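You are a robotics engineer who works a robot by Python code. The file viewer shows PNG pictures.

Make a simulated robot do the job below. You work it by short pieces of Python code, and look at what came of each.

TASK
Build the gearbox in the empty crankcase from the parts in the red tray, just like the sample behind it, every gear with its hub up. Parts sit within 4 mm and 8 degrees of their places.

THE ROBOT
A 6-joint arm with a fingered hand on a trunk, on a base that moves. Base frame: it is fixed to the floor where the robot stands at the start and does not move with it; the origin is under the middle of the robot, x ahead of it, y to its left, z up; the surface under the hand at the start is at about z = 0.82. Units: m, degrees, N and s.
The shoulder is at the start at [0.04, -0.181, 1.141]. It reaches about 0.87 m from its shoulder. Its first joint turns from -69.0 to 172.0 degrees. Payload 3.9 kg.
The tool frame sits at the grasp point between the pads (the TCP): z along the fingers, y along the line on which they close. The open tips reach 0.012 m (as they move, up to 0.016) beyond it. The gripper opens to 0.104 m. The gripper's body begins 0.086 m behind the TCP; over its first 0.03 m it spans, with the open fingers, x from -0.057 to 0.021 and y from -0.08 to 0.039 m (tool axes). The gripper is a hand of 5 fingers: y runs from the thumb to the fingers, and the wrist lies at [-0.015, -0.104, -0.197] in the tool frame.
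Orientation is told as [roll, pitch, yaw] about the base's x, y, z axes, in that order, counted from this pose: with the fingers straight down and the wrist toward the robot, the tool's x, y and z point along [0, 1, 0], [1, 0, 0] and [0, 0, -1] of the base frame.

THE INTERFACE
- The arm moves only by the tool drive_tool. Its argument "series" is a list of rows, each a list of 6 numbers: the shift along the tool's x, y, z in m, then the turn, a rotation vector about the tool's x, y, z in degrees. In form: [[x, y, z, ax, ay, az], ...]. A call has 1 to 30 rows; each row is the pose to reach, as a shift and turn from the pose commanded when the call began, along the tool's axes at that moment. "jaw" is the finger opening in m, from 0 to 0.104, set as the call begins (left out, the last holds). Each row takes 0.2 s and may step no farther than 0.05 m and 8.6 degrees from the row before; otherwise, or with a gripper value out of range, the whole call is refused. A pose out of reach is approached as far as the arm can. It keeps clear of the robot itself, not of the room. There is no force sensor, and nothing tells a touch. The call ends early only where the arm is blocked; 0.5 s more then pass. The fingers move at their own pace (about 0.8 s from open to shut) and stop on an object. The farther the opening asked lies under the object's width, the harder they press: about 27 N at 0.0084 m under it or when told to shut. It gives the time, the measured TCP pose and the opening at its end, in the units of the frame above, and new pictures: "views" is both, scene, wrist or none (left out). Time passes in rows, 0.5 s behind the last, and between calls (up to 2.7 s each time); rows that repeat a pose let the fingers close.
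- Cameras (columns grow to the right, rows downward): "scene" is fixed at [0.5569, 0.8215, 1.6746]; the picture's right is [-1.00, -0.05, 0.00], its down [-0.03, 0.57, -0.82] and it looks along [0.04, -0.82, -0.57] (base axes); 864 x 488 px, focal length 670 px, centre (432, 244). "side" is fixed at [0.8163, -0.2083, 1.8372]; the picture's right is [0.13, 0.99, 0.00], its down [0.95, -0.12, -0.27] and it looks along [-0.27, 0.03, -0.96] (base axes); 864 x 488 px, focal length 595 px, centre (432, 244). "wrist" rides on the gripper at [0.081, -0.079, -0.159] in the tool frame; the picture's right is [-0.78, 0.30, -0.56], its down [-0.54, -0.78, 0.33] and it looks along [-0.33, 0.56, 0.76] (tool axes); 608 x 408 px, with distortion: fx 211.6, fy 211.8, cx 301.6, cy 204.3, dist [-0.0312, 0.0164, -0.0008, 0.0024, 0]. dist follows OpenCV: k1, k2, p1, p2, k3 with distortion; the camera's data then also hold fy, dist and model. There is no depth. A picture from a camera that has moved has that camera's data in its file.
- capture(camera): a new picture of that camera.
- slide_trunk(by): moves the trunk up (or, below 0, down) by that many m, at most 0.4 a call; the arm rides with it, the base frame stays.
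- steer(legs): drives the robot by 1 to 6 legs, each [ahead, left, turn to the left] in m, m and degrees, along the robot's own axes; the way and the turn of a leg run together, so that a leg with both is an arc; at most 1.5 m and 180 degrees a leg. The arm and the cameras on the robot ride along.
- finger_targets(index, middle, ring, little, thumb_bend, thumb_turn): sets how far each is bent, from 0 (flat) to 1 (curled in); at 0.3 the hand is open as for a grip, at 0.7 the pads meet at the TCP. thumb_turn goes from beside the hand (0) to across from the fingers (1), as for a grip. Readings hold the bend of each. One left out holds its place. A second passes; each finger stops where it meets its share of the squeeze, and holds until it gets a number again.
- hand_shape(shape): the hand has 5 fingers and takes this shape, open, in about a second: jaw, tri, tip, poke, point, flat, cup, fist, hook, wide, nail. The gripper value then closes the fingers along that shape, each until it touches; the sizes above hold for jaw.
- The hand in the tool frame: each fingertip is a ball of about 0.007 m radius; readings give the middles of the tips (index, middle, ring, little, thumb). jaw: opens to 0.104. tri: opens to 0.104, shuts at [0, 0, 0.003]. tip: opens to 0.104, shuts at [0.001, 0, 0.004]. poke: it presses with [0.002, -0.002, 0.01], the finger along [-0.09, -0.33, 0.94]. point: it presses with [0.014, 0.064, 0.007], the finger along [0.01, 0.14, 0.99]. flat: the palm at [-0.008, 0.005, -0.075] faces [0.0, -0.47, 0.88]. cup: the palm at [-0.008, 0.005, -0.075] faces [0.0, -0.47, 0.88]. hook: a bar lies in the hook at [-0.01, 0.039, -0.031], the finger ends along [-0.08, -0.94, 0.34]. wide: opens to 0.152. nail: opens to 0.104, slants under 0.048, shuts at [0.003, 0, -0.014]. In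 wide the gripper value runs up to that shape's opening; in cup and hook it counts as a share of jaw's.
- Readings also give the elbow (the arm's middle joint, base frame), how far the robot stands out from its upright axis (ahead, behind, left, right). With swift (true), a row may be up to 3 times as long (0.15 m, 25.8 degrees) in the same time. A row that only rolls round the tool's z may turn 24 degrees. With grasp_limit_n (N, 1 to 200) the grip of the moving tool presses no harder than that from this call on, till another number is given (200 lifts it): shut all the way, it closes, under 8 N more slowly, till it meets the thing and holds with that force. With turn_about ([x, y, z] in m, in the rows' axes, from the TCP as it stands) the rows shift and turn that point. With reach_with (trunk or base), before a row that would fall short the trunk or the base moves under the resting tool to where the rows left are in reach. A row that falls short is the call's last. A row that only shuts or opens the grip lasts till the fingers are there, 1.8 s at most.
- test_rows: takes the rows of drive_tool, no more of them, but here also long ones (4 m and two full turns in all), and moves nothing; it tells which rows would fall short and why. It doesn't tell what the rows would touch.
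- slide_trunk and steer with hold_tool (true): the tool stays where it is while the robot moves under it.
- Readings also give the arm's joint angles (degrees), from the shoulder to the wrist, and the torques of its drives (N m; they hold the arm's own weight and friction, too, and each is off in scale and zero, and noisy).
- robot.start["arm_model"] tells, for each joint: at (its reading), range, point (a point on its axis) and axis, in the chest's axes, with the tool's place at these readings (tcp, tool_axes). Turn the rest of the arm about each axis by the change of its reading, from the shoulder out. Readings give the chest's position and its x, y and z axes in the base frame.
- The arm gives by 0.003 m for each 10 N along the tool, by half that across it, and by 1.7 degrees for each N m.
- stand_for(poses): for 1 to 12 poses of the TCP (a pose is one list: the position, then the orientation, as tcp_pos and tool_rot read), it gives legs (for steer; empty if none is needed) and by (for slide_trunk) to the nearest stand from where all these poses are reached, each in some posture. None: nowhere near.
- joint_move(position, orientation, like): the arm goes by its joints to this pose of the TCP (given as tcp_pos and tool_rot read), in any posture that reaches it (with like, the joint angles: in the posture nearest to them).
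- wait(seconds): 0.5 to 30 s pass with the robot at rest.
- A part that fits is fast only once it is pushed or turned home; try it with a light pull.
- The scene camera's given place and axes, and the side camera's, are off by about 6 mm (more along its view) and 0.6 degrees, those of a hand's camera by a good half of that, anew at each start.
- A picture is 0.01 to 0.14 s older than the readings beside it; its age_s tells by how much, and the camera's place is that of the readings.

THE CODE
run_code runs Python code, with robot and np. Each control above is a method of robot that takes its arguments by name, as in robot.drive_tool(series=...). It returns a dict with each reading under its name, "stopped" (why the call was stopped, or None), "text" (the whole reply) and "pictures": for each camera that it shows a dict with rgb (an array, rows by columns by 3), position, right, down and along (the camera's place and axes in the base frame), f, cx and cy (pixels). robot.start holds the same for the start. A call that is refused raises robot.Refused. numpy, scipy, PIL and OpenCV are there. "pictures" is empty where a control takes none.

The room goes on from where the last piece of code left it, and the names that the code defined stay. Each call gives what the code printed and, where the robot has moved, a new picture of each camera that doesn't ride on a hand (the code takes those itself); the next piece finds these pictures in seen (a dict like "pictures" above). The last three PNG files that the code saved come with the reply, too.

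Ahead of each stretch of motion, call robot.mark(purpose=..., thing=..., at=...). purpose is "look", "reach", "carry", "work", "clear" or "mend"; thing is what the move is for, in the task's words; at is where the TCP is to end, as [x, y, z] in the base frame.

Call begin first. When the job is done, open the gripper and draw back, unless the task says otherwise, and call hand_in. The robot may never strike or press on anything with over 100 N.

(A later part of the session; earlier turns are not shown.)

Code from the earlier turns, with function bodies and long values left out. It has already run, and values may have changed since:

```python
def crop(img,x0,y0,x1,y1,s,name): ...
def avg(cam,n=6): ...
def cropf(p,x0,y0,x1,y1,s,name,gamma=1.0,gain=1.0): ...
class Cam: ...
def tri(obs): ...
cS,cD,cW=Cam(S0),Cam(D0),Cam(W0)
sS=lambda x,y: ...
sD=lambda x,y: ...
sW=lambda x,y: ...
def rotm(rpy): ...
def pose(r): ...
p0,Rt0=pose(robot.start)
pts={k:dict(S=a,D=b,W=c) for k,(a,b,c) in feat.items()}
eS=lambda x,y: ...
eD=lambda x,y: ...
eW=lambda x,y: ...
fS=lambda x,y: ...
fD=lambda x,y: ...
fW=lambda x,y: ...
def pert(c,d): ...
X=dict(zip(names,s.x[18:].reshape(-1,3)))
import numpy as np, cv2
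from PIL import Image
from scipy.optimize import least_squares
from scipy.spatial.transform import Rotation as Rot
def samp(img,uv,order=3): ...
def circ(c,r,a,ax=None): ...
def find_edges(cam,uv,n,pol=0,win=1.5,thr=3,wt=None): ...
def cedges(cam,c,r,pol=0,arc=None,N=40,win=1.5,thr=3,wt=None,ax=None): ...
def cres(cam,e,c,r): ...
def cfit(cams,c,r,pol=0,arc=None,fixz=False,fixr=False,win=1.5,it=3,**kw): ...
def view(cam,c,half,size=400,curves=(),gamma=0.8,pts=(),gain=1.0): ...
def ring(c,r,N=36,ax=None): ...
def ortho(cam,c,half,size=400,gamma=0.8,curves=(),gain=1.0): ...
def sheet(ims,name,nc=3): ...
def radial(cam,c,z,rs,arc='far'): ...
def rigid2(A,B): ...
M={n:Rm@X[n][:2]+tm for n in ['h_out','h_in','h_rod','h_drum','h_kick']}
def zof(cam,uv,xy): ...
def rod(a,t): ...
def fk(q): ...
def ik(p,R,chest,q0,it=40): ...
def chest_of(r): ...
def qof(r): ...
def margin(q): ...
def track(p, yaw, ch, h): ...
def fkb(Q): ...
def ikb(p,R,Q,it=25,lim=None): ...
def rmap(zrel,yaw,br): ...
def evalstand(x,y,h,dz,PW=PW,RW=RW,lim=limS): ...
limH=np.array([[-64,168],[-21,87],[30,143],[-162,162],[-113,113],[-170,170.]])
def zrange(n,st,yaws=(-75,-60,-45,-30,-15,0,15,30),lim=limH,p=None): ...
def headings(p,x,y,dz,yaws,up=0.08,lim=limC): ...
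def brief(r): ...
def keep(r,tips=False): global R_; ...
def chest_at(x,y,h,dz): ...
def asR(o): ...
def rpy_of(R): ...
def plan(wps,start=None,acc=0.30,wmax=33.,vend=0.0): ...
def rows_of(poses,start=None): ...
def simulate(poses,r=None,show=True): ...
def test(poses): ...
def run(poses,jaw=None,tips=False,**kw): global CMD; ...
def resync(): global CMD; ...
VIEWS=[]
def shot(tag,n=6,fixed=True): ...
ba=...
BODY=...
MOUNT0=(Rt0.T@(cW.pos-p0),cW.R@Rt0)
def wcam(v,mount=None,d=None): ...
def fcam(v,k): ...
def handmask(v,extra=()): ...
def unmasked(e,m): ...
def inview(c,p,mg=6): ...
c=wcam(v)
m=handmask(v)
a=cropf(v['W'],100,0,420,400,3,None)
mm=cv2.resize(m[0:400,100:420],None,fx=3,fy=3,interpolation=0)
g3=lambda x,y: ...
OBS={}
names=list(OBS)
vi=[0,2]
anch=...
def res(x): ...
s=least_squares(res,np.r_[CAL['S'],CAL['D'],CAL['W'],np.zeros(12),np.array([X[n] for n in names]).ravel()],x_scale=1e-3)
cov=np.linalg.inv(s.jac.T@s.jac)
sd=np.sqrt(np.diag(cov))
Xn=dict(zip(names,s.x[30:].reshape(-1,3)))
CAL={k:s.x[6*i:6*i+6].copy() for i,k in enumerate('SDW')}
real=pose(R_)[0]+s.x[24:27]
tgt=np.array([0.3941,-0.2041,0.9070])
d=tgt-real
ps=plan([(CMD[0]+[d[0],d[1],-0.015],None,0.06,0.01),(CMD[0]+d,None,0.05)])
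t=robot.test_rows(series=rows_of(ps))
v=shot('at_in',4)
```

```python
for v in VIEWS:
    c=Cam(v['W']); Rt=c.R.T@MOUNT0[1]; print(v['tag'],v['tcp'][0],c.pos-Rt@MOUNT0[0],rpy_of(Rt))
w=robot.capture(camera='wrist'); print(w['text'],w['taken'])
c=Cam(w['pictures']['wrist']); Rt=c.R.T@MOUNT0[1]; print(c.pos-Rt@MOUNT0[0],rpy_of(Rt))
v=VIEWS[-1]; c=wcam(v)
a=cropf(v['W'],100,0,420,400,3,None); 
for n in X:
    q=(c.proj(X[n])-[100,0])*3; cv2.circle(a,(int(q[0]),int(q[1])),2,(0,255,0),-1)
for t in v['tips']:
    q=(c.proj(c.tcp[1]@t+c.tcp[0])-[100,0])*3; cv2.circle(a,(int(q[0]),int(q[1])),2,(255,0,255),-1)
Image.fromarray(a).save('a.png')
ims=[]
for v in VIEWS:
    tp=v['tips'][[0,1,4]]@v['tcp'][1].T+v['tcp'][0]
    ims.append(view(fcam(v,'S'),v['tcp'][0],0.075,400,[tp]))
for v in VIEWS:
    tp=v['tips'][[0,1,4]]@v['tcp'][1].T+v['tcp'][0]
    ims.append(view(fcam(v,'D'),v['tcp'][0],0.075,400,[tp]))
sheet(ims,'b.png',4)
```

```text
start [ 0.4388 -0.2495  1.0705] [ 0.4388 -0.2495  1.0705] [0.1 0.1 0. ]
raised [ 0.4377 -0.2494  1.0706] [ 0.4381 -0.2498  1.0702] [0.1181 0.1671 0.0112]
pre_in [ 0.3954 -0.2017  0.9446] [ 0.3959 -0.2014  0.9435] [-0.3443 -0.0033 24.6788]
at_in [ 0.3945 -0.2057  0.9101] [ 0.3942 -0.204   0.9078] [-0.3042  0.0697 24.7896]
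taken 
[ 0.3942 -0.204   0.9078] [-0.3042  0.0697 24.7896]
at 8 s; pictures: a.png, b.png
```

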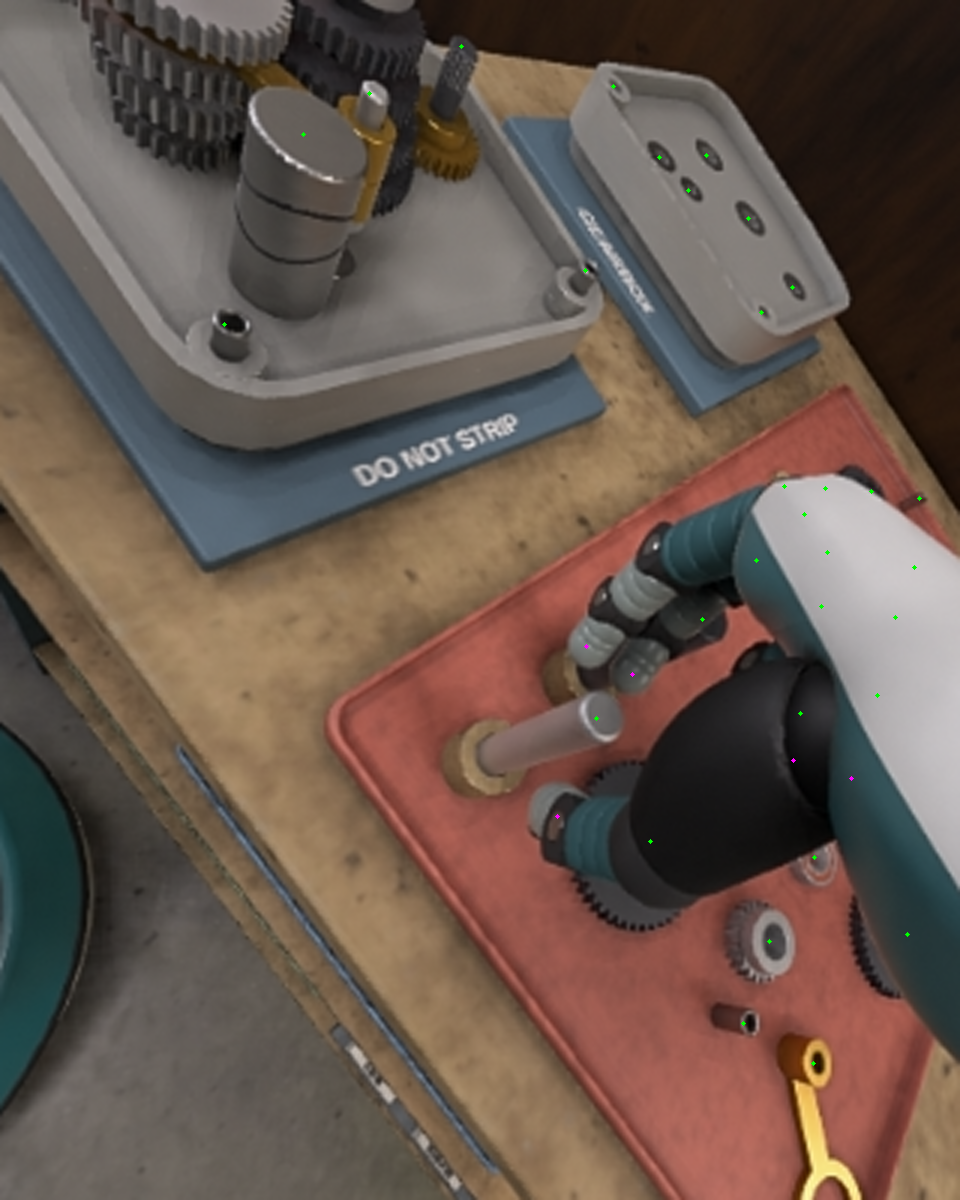

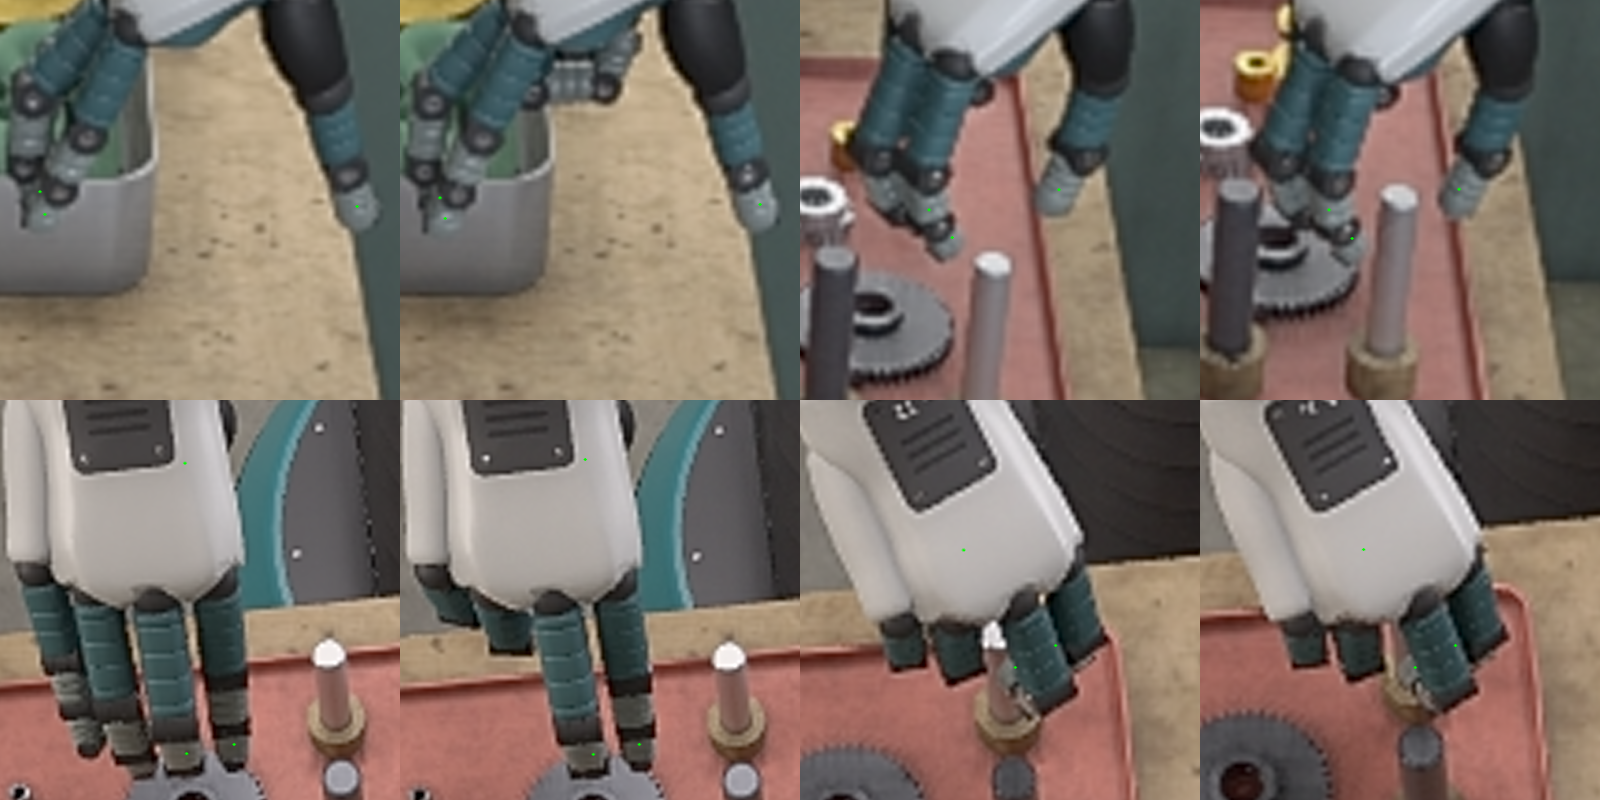

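```python
ba2=r'''
def tcp_of(p):
    c=Cam(p); Rt=c.R.T@MOUNT0[1]; return c.pos-Rt@MOUNT0[0],Rt
def shot(tag,n=6,fixed=True):
    d={'tag':tag,'tips':np.array(R_['fingertips']),'w':R_['grip_width']}
    if fixed: d['S']=avg('scene',2); d['D']=avg('side',2)
    last=None
    for i in range(12):
        p=robot.capture(camera='wrist')['pictures']['wrist']
        if last is not None and np.allclose(p['position'],last,atol=1e-6): break
        last=p['position']
    d['W']=avg('wrist',n); d['tcp']=tcp_of(d['W'])
    if fixed: d['S']=avg('scene',2); d['D']=avg('side',2)
    for k in 'WSD':
        if k in d: d[k]['fl']=d[k]['fl'].astype(np.float32)
    VIEWS.append(d); print('  view',len(VIEWS)-1,tag,'settled',np.round(d['tcp'][0],4),np.round(rpy_of(d['tcp'][1]),2),'off cmd mm',np.round((d['tcp'][0]-CMD[0])*1000,1)); return d
def fedges(c,n,m=None,win=1.3):
    f=FE[n]; E=[]
    for r,pol,arc,wt in f:
        e=cedges(c,X[n],r,pol,arc,N=32,win=win,thr=4,wt=wt); E.append(unmasked(e,m))
    return E
def fast_res(c,e,cen,r,J=None):
    """edge points' distance (px) from the image of a level circle"""
    P=c.onz(e,cen[2]); d=P[:,:2]-cen[:2]; rr=np.linalg.norm(d,axis=1); return (rr-r)*J
def scale_px(c,e,cen):
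    f=lambda e:np.linalg.norm(c.onz(e,cen[2])[:,:2]-cen[:2],axis=1)
    r0=f(e); return 0.05/np.hypot(f(e+[0.05,0])-r0,f(e+[0,0.05])-r0)
'''
open('ba2.py','w').write(ba2); exec(ba2)
for v in VIEWS: v['tcp']=tcp_of(v['W'])
RED=[1,-0.5,-0.5]
FE={n:[(r,+1,None,None)] for n,r in dict(h_kick=.012,h_out=.015,h_in=.0135,h_rod=.010,h_drum=.012,h_dA=.005,h_dB=.005).items()}
for n,r in dict(d1=.009,d2=.009,d3=.009,d4=.009,s1=.0075,s2=.0075,s3=.0075,s4=.0075,gold=.006,ringA=.0052,ringB=.0052,fk1=.004).items(): FE[n]=[(r,+1,None,None)]
FE['m_out']=[(.0165,-1,None,RED),(.0122,+1,None,RED)]
ims=[]
for vi_,n in [(3,'m_drum'),(3,'m_dB'),(3,'s1'),(3,'h_out'),(2,'m_out'),(2,'m_in'),(3,'in_top'),(3,'fk1')]:
    v=VIEWS[vi_]; r={'m_drum':.015,'m_dB':.004,'m_in':.012,'in_top':.0065}.get(n) or FE[n][0][0]
    ims.append(view(wcam(v),X[n],0.028,350,[ring(X[n],r,24)]))
sheet(ims,'a.png',4)
```

```text
at 8 s; pictures: a.png
```

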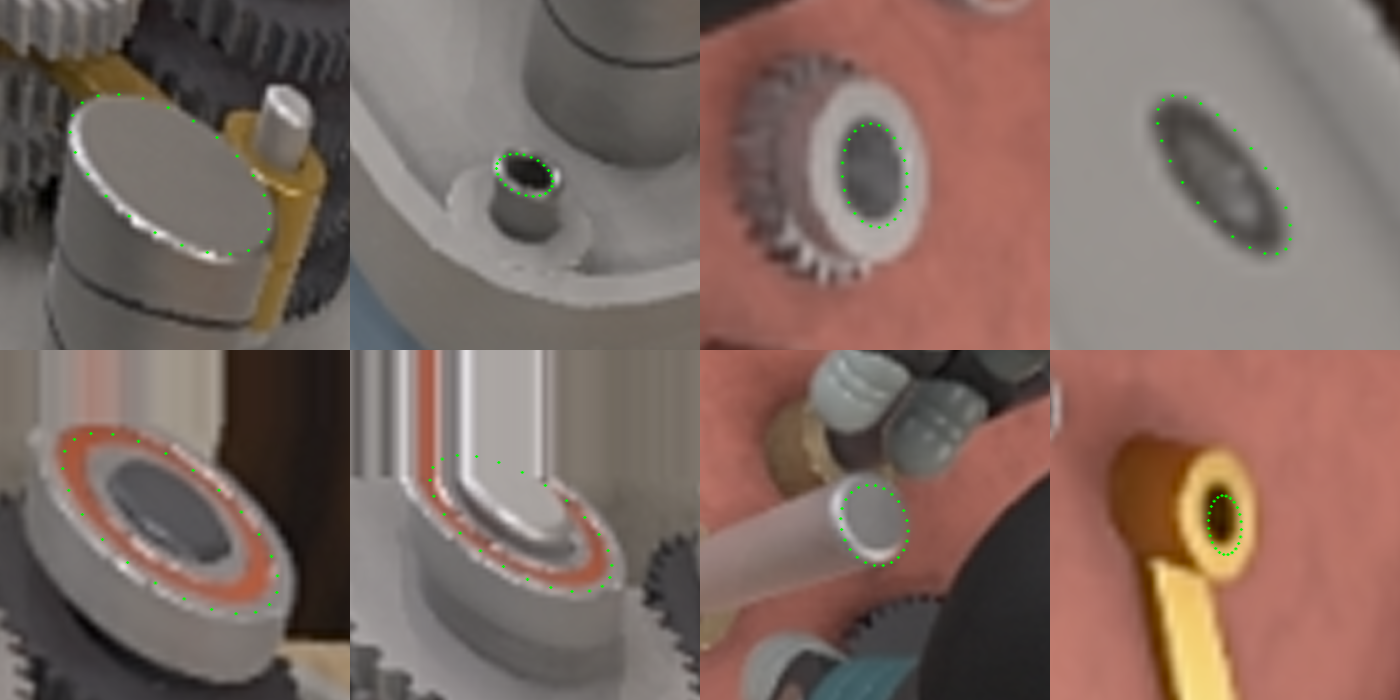

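```python
def grip(jaw=0.0,n=20,rows=1):
    return keep(robot.drive_tool(series=[[0]*6]*rows,jaw=jaw,grasp_limit_n=n),True)
grip(0.0,20)
v=shot('grip_in',4)
c=wcam(v); p=X['in_top']
sheet([view(c,p-[0,0,.03],0.05,600,[ring(p,.0065,24),ring(p-[0,0,.072],.0065,24)]),view(fcam(v,'S'),p-[0,0,.03],0.06,600,[ring(p,.0065,16),v['tips'][[0,1,4]]@v['tcp'][1].T+v['tcp'][0]])],'a.png',2)
```

```text
t 9.9 tcp [0.3945, -0.2055, 0.9097] [-0.1, 0.0, 24.8] w 0.0086 stop None q [-65.7, 143.1, 115.3, -37.2, -30.3, 154.5] base [0.0014, 0.0055, -0.2] chest z 1.308
bend [0.64, 0.71, 0.97, 0.98, 0.67, 1.0] tips [[0.0093, 0.0133, 0.0043], [-0.0088, 0.0061, 0.0022], [-0.025, -0.0067, -0.0579], [-0.0362, -0.0085, -0.064], [0.0014, -0.0077, 0.0023]]
  view 4 grip_in settled [ 0.3942 -0.2039  0.9075] [-0.26  0.05 24.8 ] off cmd mm [0.5 1.4 0. ]
at 10 s; pictures: scene, side, a.png
```

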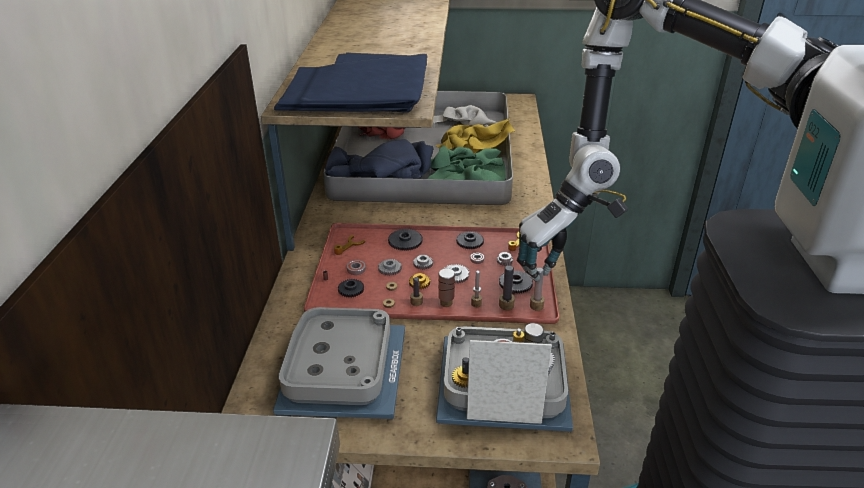

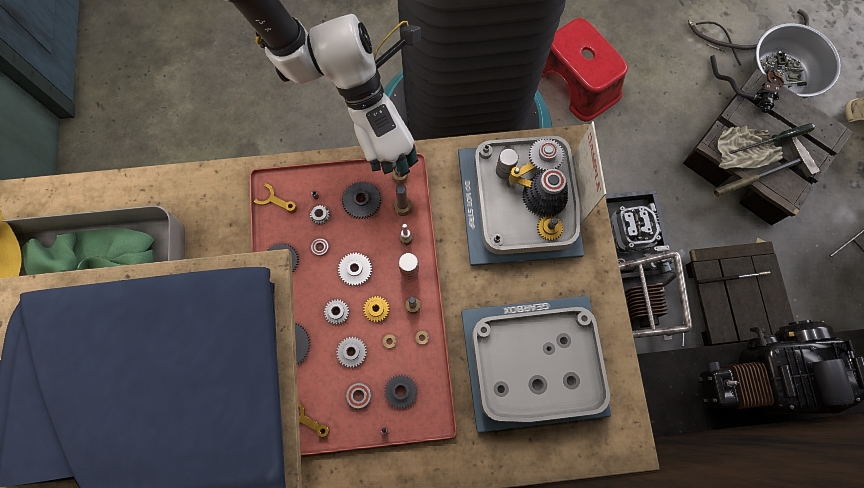

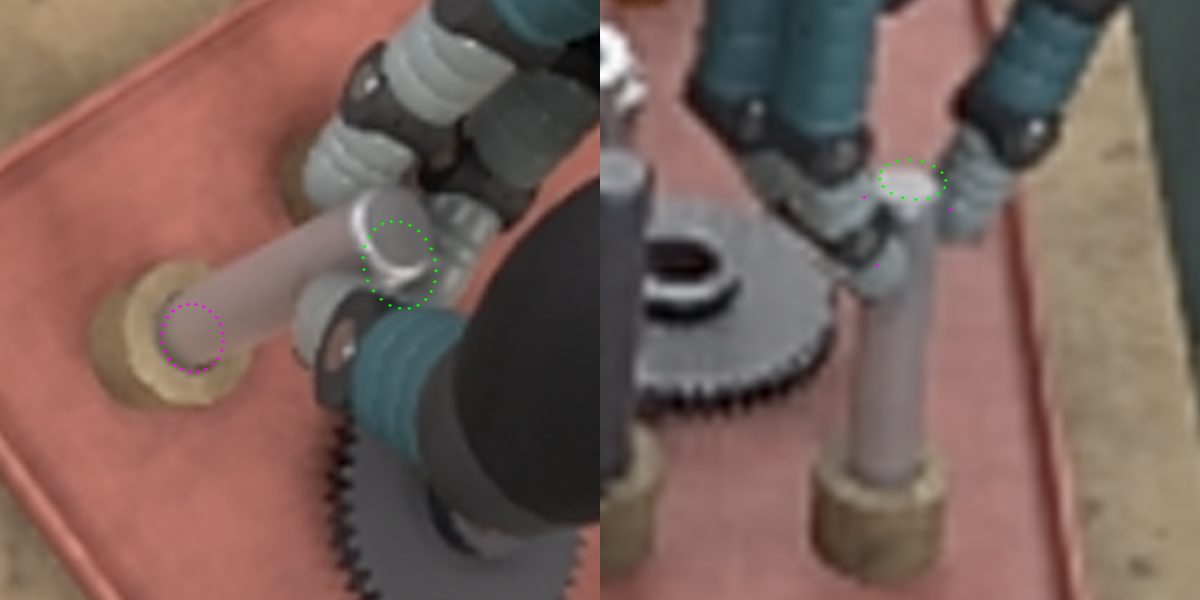

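```python
p=CMD[0]
ps=plan([(p+[0,0,0.045],None,0.05,0.015),([0.41,-0.225,1.04],15,0.15,0.04),([0.50,-0.34,1.09],-10,0.18)])
Q,PP_=simulate(ps); print(np.round(Q[-1]))
for h in (38,42):
  ch=chest_at(0.035,-0.03,h,0.164)
  for tgt,yw in (([0.77,0.02,1.04],20),([0.78,0.025,1.02],20)):
    ok,Q2,P,sv=evalstand(0.035,-0.03,h,0.164,np.array([tgt,[0.7916,0.027,0.93]]),np.array([rotm([0,0,yw])]*2),limH); print(h,ok,np.round(Q2).tolist(),'elbow',np.round(P[:,2],2).tolist())
    Qs=Q[-1]+(Q2[0]-Q[-1])*np.linspace(0,1,9)[:,None]; tp,tR,PPb,_=fkb(Qs)
  print(np.round(tp@ch[1].T+ch[0],2).T); print(np.round(PPb[:,2]@ch[1].T+ch[0],2).T); print(np.round([rpy_of(ch[1]@r) for r in tR]).T)
sheet([view(fcam(v,'S'),np.array(R_['elbow']),0.15,500),view(fcam(v,'S'),[0.29,-0.25,1.12],0.15,500),view(fcam(v,'D'),[0.29,-0.25,1.12],0.15,500)],'a.png')
```

```text
rows 13 err 0.0 qmin [-65. 126. 115. -39. -29. 100.] qmax [-34. 143. 132.  43. -25. 156.] step 15.0 elbow zmin 1.391
[-34. 132. 119.  43. -27. 100.]
38 [ True  True] [[43.0, 21.0, 77.0, 10.0, -84.0, 11.0], [41.0, 18.0, 59.0, 8.0, -64.0, 9.0]] elbow [[0.41, -0.12, 1.1], [0.4, -0.11, 1.09]]
38 [ True  True] [[43.0, 20.0, 72.0, 10.0, -80.0, 10.0], [41.0, 18.0, 59.0, 8.0, -64.0, 9.0]] elbow [[0.41, -0.11, 1.1], [0.4, -0.11, 1.09]]
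[[ 0.64  0.72  0.77  0.81  0.82  0.83  0.83  0.81  0.78]
 [ 0.01 -0.04 -0.12 -0.18 -0.23 -0.23 -0.18 -0.09  0.03]
 [ 1.09  1.16  1.2   1.2   1.17  1.12  1.06  1.03  1.02]]
[[ 0.42  0.41  0.39  0.38  0.38  0.39  0.4   0.41  0.41]
 [-0.27 -0.34 -0.39 -0.41 -0.4  -0.35 -0.29 -0.2  -0.11]
 [ 1.47  1.44  1.38  1.31  1.23  1.17  1.12  1.1   1.1 ]]
[[ -0.  -3.  -4.  -5.  -4.  -3.  -2.  -1.   0.]
 [ -0. -13. -22. -27. -26. -21. -14.  -6.   0.]
 [ 28.  24.  17.  10.   3.  -0.   1.   8.  20.]]
42 [ True  True] [[38.0, 28.0, 82.0, 15.0, -85.0, 15.0], [37.0, 24.0, 64.0, 12.0, -66.0, 13.0]] elbow [[0.42, -0.14, 1.1], [0.41, -0.12, 1.08]]
42 [ True  True] [[39.0, 27.0, 77.0, 14.0, -81.0, 14.0], [37.0, 24.0, 64.0, 12.0, -66.0, 13.0]] elbow [[0.42, -0.13, 1.1], [0.41, -0.12, 1.08]]
[[ 0.63  0.71  0.77  0.81  0.83  0.83  0.83  0.81  0.78]
 [ 0.05  0.01 -0.06 -0.12 -0.17 -0.18 -0.15 -0.08  0.03]
 [ 1.09  1.15  1.19  1.2   1.17  1.13  1.08  1.04  1.02]]
[[ 0.44  0.43  0.42  0.41  0.41  0.41  0.41  0.42  0.42]
 [-0.24 -0.31 -0.36 -0.38 -0.38 -0.34 -0.29 -0.21 -0.13]
 [ 1.47  1.44  1.39  1.32  1.25  1.18  1.13  1.1   1.1 ]]
[[ -0.  -3.  -5.  -5.  -4.  -3.  -3.  -1.  -0.]
 [ -0. -12. -21. -25. -25. -21. -14.  -7.   0.]
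 [ 32.  28.  22.  15.   8.   5.   5.  10.  20.]]
at 10 s; pictures: a.png
```

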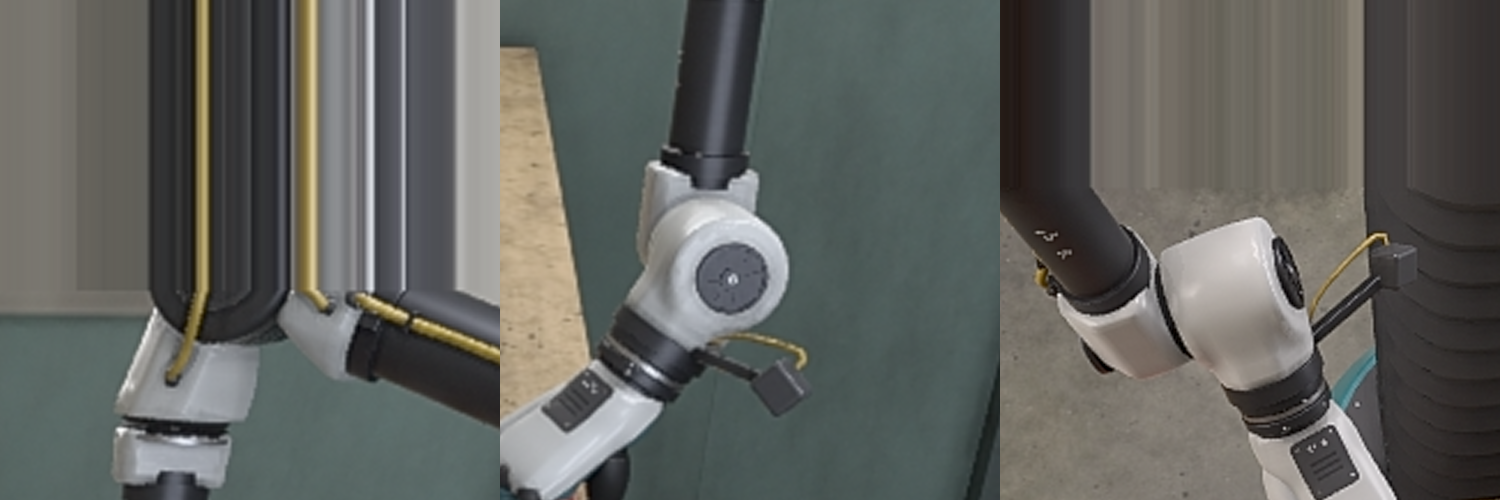

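```python
cS_,cD_=fcam(v,'S'),fcam(v,'D')
print('table back',cS_.onz(np.array([[222,412.],[283,263]]),0.82),cD_.onz(np.array([[659,470.],[420,487]]),0.82))
ps=plan([(p+[0,0,0.045],None,0.05,0.015),([0.41,-0.235,1.03],15,0.15,0.04),([0.47,-0.40,1.07],-15,0.18)])
Q,PP_=simulate(ps); print(np.round(Q[-1]))
h=41; ch=chest_at(0.035,-0.03,h,0.164)
for tgt,yw in (([0.72,0.0,1.05],20),([0.70,-0.02,1.05],20),([0.75,0.0,1.05],20)):
    ok,Q2,P,sv=evalstand(0.035,-0.03,h,0.164,np.array([tgt]),np.array([rotm([0,0,yw])]),limH); print(h,ok,np.round(Q2).tolist(),'elbow',np.round(P[:,2],2).tolist())
    Qs=Q[-1]+(Q2[0]-Q[-1])*np.linspace(0,1,7)[:,None]; tp,tR,PPb,_=fkb(Qs)
    print(np.round(tp@ch[1].T+ch[0],2).T.tolist(),np.round([rpy_of(ch[1]@r)[1] for r in tR]))
```

```text
table back [[ 0.9421  0.0849  0.82  ]
 [ 0.9339 -0.3355  0.82  ]] [[ 0.9456  0.1499  0.82  ]
 [ 0.9215 -0.2317  0.82  ]]
rows 14 err 0.0 qmin [-65. 113. 115. -39. -38.  85.] qmax [-29. 143. 132.  46. -25. 156.] step 15.0 elbow zmin 1.391
[-29. 114. 120.  46. -38.  85.]
41 [ True] [[30.0, 30.0, 98.0, 18.0, -92.0, 21.0]] elbow [[0.4, -0.18, 1.08]]
[[0.65, 0.71, 0.74, 0.75, 0.75, 0.74, 0.72], [-0.02, -0.07, -0.11, -0.13, -0.12, -0.07, 0.0], [1.07, 1.1, 1.11, 1.1, 1.08, 1.06, 1.05]] [ -0.  -9. -13. -14. -11.  -6.   0.]
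41 [ True] [[24.0, 36.0, 105.0, 23.0, -92.0, 26.0]] elbow [[0.39, -0.22, 1.07]]
[[0.65, 0.69, 0.72, 0.73, 0.73, 0.72, 0.7], [-0.02, -0.06, -0.1, -0.11, -0.11, -0.08, -0.02], [1.07, 1.1, 1.1, 1.1, 1.08, 1.06, 1.05]] [ -0.  -7. -11. -11.  -9.  -5.  -0.]
41 [ True] [[35.0, 30.0, 90.0, 18.0, -89.0, 17.0]] elbow [[0.41, -0.16, 1.09]]
[[0.65, 0.72, 0.76, 0.78, 0.78, 0.77, 0.75], [-0.02, -0.07, -0.12, -0.14, -0.13, -0.08, 0.0], [1.07, 1.11, 1.13, 1.11, 1.09, 1.06, 1.05]] [ -0. -10. -15. -15. -12.  -6.   0.]
at 10 s; pictures: none, as the robot has not moved
```

```python
robot.mark(purpose='carry',thing='bright input shaft',at=[0.7916,0.0269,0.934])
run(ps,tips=True)
v=shot('lift_in',6)
c=wcam(v); pt,Rt=c.tcp
sheet([view(c,pt-[0,0,.035],0.055,600),view(fcam(v,'S'),pt-[0,0,.035],0.07,600)],'a.png',2)
```

```text
t 13.2 tcp [0.4718, -0.3994, 1.072] [0.0, -0.1, -14.9] w 0.0027 stop None q [-27.9, 114.0, 120.8, 46.6, -38.7, 84.7] base [0.0014, 0.0055, -0.2] chest z 1.3083
bend [0.65, 0.72, 1.0, 1.0, 0.71, 1.0] tips [[0.0114, 0.0119, 0.0036], [-0.0113, 0.0014, 0.0006], [-0.0244, -0.0047, -0.065], [-0.037, -0.0053, -0.0709], [-0.0029, -0.0007, 0.0001]]
  off cmd mm [1.8 0.6 2. ] deg [-0.03 -0.1   0.1 ]
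  view 5 lift_in settled [ 0.4713 -0.4002  1.0721] [ -0.14   0.08 -14.94] off cmd mm [ 1.3 -0.2  2.1]
at 13 s; pictures: scene, side, a.png
```

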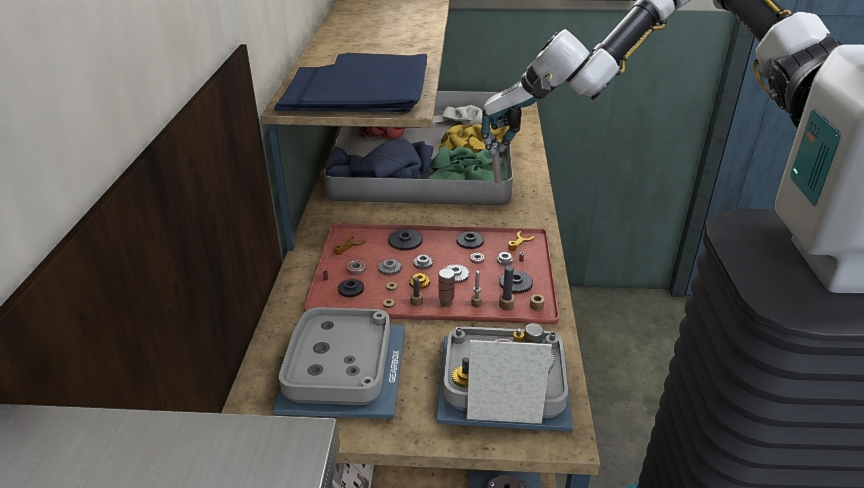

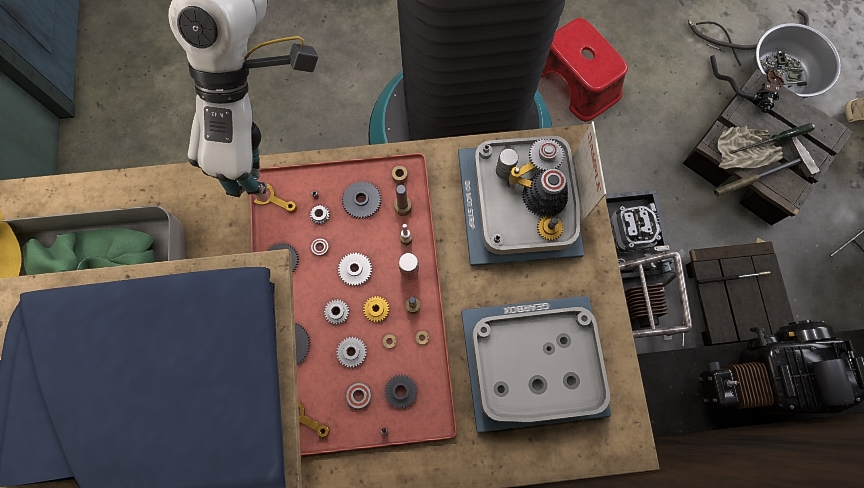

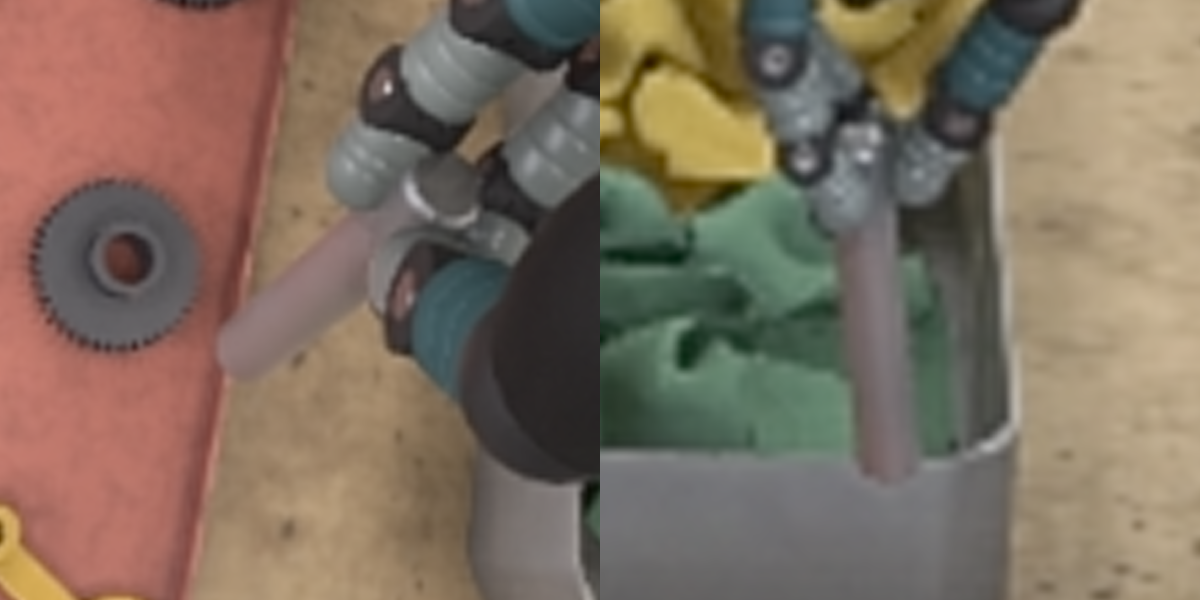

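```python
fit=r'''
def unit(v): v=np.asarray(v,float); return v/np.linalg.norm(v,axis=-1,keepdims=True)
def sil_side(cam,A,B,r,t0=0.0,t1=1.0,n=14,sides=(1,-1)):
    """silhouette points of a cylinder from A to B; returns points and tangents"""
    t=np.linspace(t0,t1,n)[:,None]; P=A+(B-A)*t; ax=unit(B-A); nn=unit(np.cross(ax,P-cam.pos))
    return np.vstack([P+s*r*nn for s in sides]),np.tile(ax,(n*len(sides),1)),np.vstack([s*nn for s in sides])
def sil_arc(cam,c,ax,r,a0,a1,n=10):
    """arc of a circle, degrees counted from the side toward the camera"""
    ax=unit(ax); v=cam.pos-c; e1=unit(v-ax*(v@ax)); e2=np.cross(ax,e1); a=np.radians(np.linspace(a0,a1,n))[:,None]
    o=np.cos(a)*e1+np.sin(a)*e2
    return c+r*o,-np.sin(a)*e1+np.cos(a)*e2,o
def fit_model(items,x0,prior,wins=(3,2,1.3,1.2),thr=3,fs=0.3,extra=None):
    """items: (cam, mask, fun(x,cam)->(P,T,O), pol, wt, sigma px); prior: sigmas about x0"""
    x0=np.array(x0,float); x=x0.copy(); prior=np.array(prior,float)
    for w in wins:
        D=[]
        for cam,m,fun,pol,wt,sg in items:
            P,T,O=fun(x,cam); uv=cam.proj(P); tg=cam.proj(P+1e-4*T)-uv; n=unit(np.stack([tg[:,1],-tg[:,0]],-1))
            n*=np.sign(((cam.proj(P+1e-4*O)-uv)*n).sum(1)+1e-12)[:,None]
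            e,ok,st=find_edges(cam,uv,n,pol,w,thr,wt)
            if m is not None:
                i=np.clip(e.astype(int),0,[m.shape[1]-1,m.shape[0]-1]); ok&=m[i[:,1],i[:,0]]==0
            D.append((e,n,ok))
        def per(x): return [((cam.proj(fun(x,cam)[0])-e)*n).sum(1)[ok] for (cam,m,fun,pol,wt,sg),(e,n,ok) in zip(items,D)]
        def f(x):
            o=[]
            for r,it in zip(per(x),items):
                o.append(np.sign(r)*np.sqrt(2*fs*fs*(np.sqrt(1+(r/fs)**2)-1))/it[5])
            return np.concatenate(o+[(x-x0)/prior]+([extra(x)] if extra else []))
        s=least_squares(f,x,x_scale=np.minimum(prior,0.01)); x=s.x
    sd=np.sqrt(np.diag(np.linalg.inv(s.jac.T@s.jac)))
    return x,sd,[(len(r),round(float(np.sqrt(np.mean(r**2))),2) if len(r) else None) for r in per(x)],[e[ok] for e,n,ok in D]
def shaft_axis(x): return np.array(x[:3]),unit([x[3],x[4],1.0])   # bottom centre, upward axis
def shaft_items(cams,L,r,t1=0.7,t0=0.04,bottom=True,top=False):
    it=[]
    for cam,m,sg in cams:
        it.append((cam,m,lambda x,c:sil_side(c,shaft_axis(x)[0],shaft_axis(x)[0]+L*shaft_axis(x)[1],r+x[5],t0,t1),0,None,sg))
        if bottom: it.append((cam,m,lambda x,c:sil_arc(c,*shaft_axis(x),r+x[5]-0.0002,-55,55,7),0,None,sg))
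        if top: it.append((cam,m,lambda x,c:sil_arc(c,shaft_axis(x)[0]+L*shaft_axis(x)[1],shaft_axis(x)[1],r+x[5]-0.0002,110,250,9),0,None,sg))
    return it
def shaft_curves(x,L,r,cam):
    b,a=shaft_axis(x); return [ring(b,r,20,a),ring(b+L*a,r,20,a),sil_side(cam,b,b+L*a,r,n=16)[0]]
def crop_uv(cam,c,half,size,q):
    c=np.asarray(c,float); uv=cam.proj(c); h=half*cam.f/((c-cam.pos)@cam.R[2]); return uv-h+np.array(q,float)*2*h/size
'''
open('fit.py','w').write(fit); exec(fit)
cw,cs=wcam(v),fcam(v,'S'); cen=pt-[0,0,.035]
B_,e=tri([(cw,crop_uv(cw,cen,.055,600,(245,348))),(cs,crop_uv(cs,cen,.07,600,(287,466)))]); print(B_,e)
tu=crop_uv(cw,cen,.055,600,(442,188)); ry=cw.ray(tu); ts=np.arange(0.15,0.22,0.0001); Tc=cw.pos+ts[:,None]*ry; T_=Tc[np.argmin(np.abs(np.linalg.norm(Tc-B_,axis=1)-0.092))]
a=(T_-B_)/(T_-B_)[2]; print(T_,a)
x,sd,st,E=fit_model(shaft_items([(cw,None,0.3),(cs,None,0.4)],0.092,0.0065,0.62),[*B_,a[0],a[1],0],[.01,.01,.01,.2,.2,.0003])
b,a=shaft_axis(x); print(x,sd,st); print('tool: bottom',Rt.T@(b-pt),'top',Rt.T@(b+.092*a-pt),'tilt',np.degrees(np.arccos(a[2])))
sheet([view(cw,cen,0.055,600,shaft_curves(x,.092,.0065,cw)+[v['tips'][[0,1,4]]@Rt.T+pt]),view(cs,cen,0.07,600,shaft_curves(x,.092,.0065,cs))],'a.png',2)
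```

```text
[ 0.4716 -0.4134  0.9856] [array([-0.1,  0.3]), array([-0.2, -0.1])]
[ 0.4842 -0.4037  1.0762] [0.1385 0.1073 1.    ]
[ 0.4715 -0.4134  0.9862  0.1213  0.1256  0.0008] [0.0002 0.0003 0.0006 0.0085 0.0092 0.0001] [(23, 0.33), (7, 0.31), (26, 0.32), (7, 0.44)]
tool: bottom [-0.0125  0.0037  0.0859] top [ 0.0011  0.0112 -0.0048] tilt 9.902921065567046
at 13 s; pictures: a.png
```

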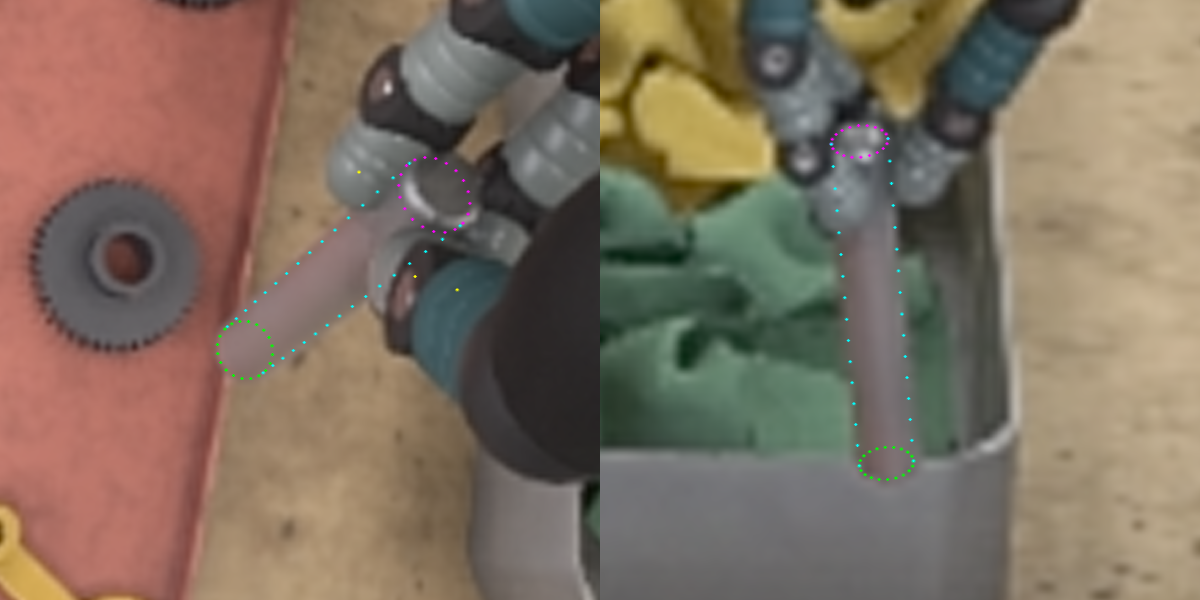

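```python
c2=wcam(VIEWS[2]); c3=wcam(VIEWS[3])
for z in (0.05,0.15,0.3,0.5): print(z,c2.onz(np.array([[113,225.],[207,345],[94,184]]),z)[:,:2].round(3).tolist(),c3.onz(np.array([g3(180,748),g3(495,1170),g3(35,650)]),z)[:,:2].round(3).tolist())
# radii by silhouettes
for nm,vi_,L,r,t0,t1 in (('in_top',2,.092,.007,.35,.9),('in_top',3,.092,.007,.35,.9),('in_top',0,.092,.007,.35,.9),('out_top',0,.092,.008,.35,.9)):
    c=wcam(VIEWS[vi_]); b=X[nm]-[0,0,L]
    x,sd,st,E=fit_model(shaft_items([(c,None,0.3)],L,r,t1,t0,False),[*b,0,0,0],[.001,.001,.0001,.001,.001,.002]); print(nm,vi_,r+x[5],st)
for nm,L,r,t0,t1 in (('in_top',.092,.007,.35,.9),('out_top',.092,.008,.35,.9),('rod_top',.08,.003,.6,.9),('kick_top',.06,.005,.45,.85),('drum_top',.075,.015,.4,.8)):
    c=fcam(VIEWS[0],'S'); b=X[nm]-[0,0,L]
    x,sd,st,E=fit_model(shaft_items([(c,None,0.3)],L,r,t1,t0,False),[*b,0,0,0],[.001,.001,.0001,.001,.001,.002]); print(nm,'scene',r+x[5],st)
c=wcam(v)
for n in ['s1','d2','bS','d3','s2','s4']:
    if inview(c,X[n]): print(n,cfit([c],X[n],.0075 if n[0] in 'sb' else .009,+1,fixz=True,win=2),X[n])
cropf(v['W'],0,0,608,408,2,'a.png')
```

```text
0.05 [[0.34, 0.135], [0.337, -0.466], [0.373, 0.311]] [[0.406, -0.045], [0.39, -0.774], [0.348, 0.153]]
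0.15 [[0.336, 0.106], [0.333, -0.437], [0.366, 0.266]] [[0.395, -0.057], [0.381, -0.714], [0.343, 0.121]]
0.3 [[0.33, 0.064], [0.327, -0.394], [0.355, 0.198]] [[0.379, -0.075], [0.367, -0.624], [0.335, 0.074]]
0.5 [[0.322, 0.007], [0.32, -0.336], [0.34, 0.107]] [[0.357, -0.099], [0.348, -0.503], [0.324, 0.011]]
in_top 2 0.007666861895575005 [(23, 0.39)]
in_top 3 0.0075562971833936085 [(28, 0.15)]
in_top 0 0.006037881470576286 [(21, 0.52)]
out_top 0 0.008647632102144462 [(28, 0.12)]
in_top scene 0.007460081228862395 [(28, 0.17)]
out_top scene 0.008633739295996291 [(26, 0.41)]
rod_top scene 0.0013680841483611574 [(15, 0.3)]
kick_top scene 0.006088265488150322 [(22, 0.42)]
drum_top scene 0.01593518540568863 [(28, 0.32)]
s1 (array([ 0.4519, -0.3552,  0.8379]), np.float64(0.0076841378300568286), [(40, 0.06)]) [ 0.4517 -0.3518  0.8379]
d2 (array([ 0.4327, -0.2794,  0.8377]), np.float64(0.009350468402648214), [(40, 0.09)]) [ 0.432  -0.2764  0.8377]
bS (array([ 0.5112, -0.3599,  0.8304]), np.float64(0.0073779953008486), [(40, 0.06)]) [ 0.5108 -0.3576  0.8304]
d3 (array([ 0.5261, -0.4295,  0.838 ]), np.float64(0.009271479530644096), [(40, 0.05)]) [ 0.5268 -0.4268  0.838 ]
s2 (array([ 0.6281, -0.3406,  0.8378]), np.float64(0.007412632533403962), [(40, 0.08)]) [ 0.6278 -0.3375  0.8378]
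s4 (array([ 0.558 , -0.3027,  0.8377]), np.float64(0.007584380865672337), [(40, 0.07)]) [ 0.5575 -0.2999  0.8377]
at 13 s; pictures: a.png
```

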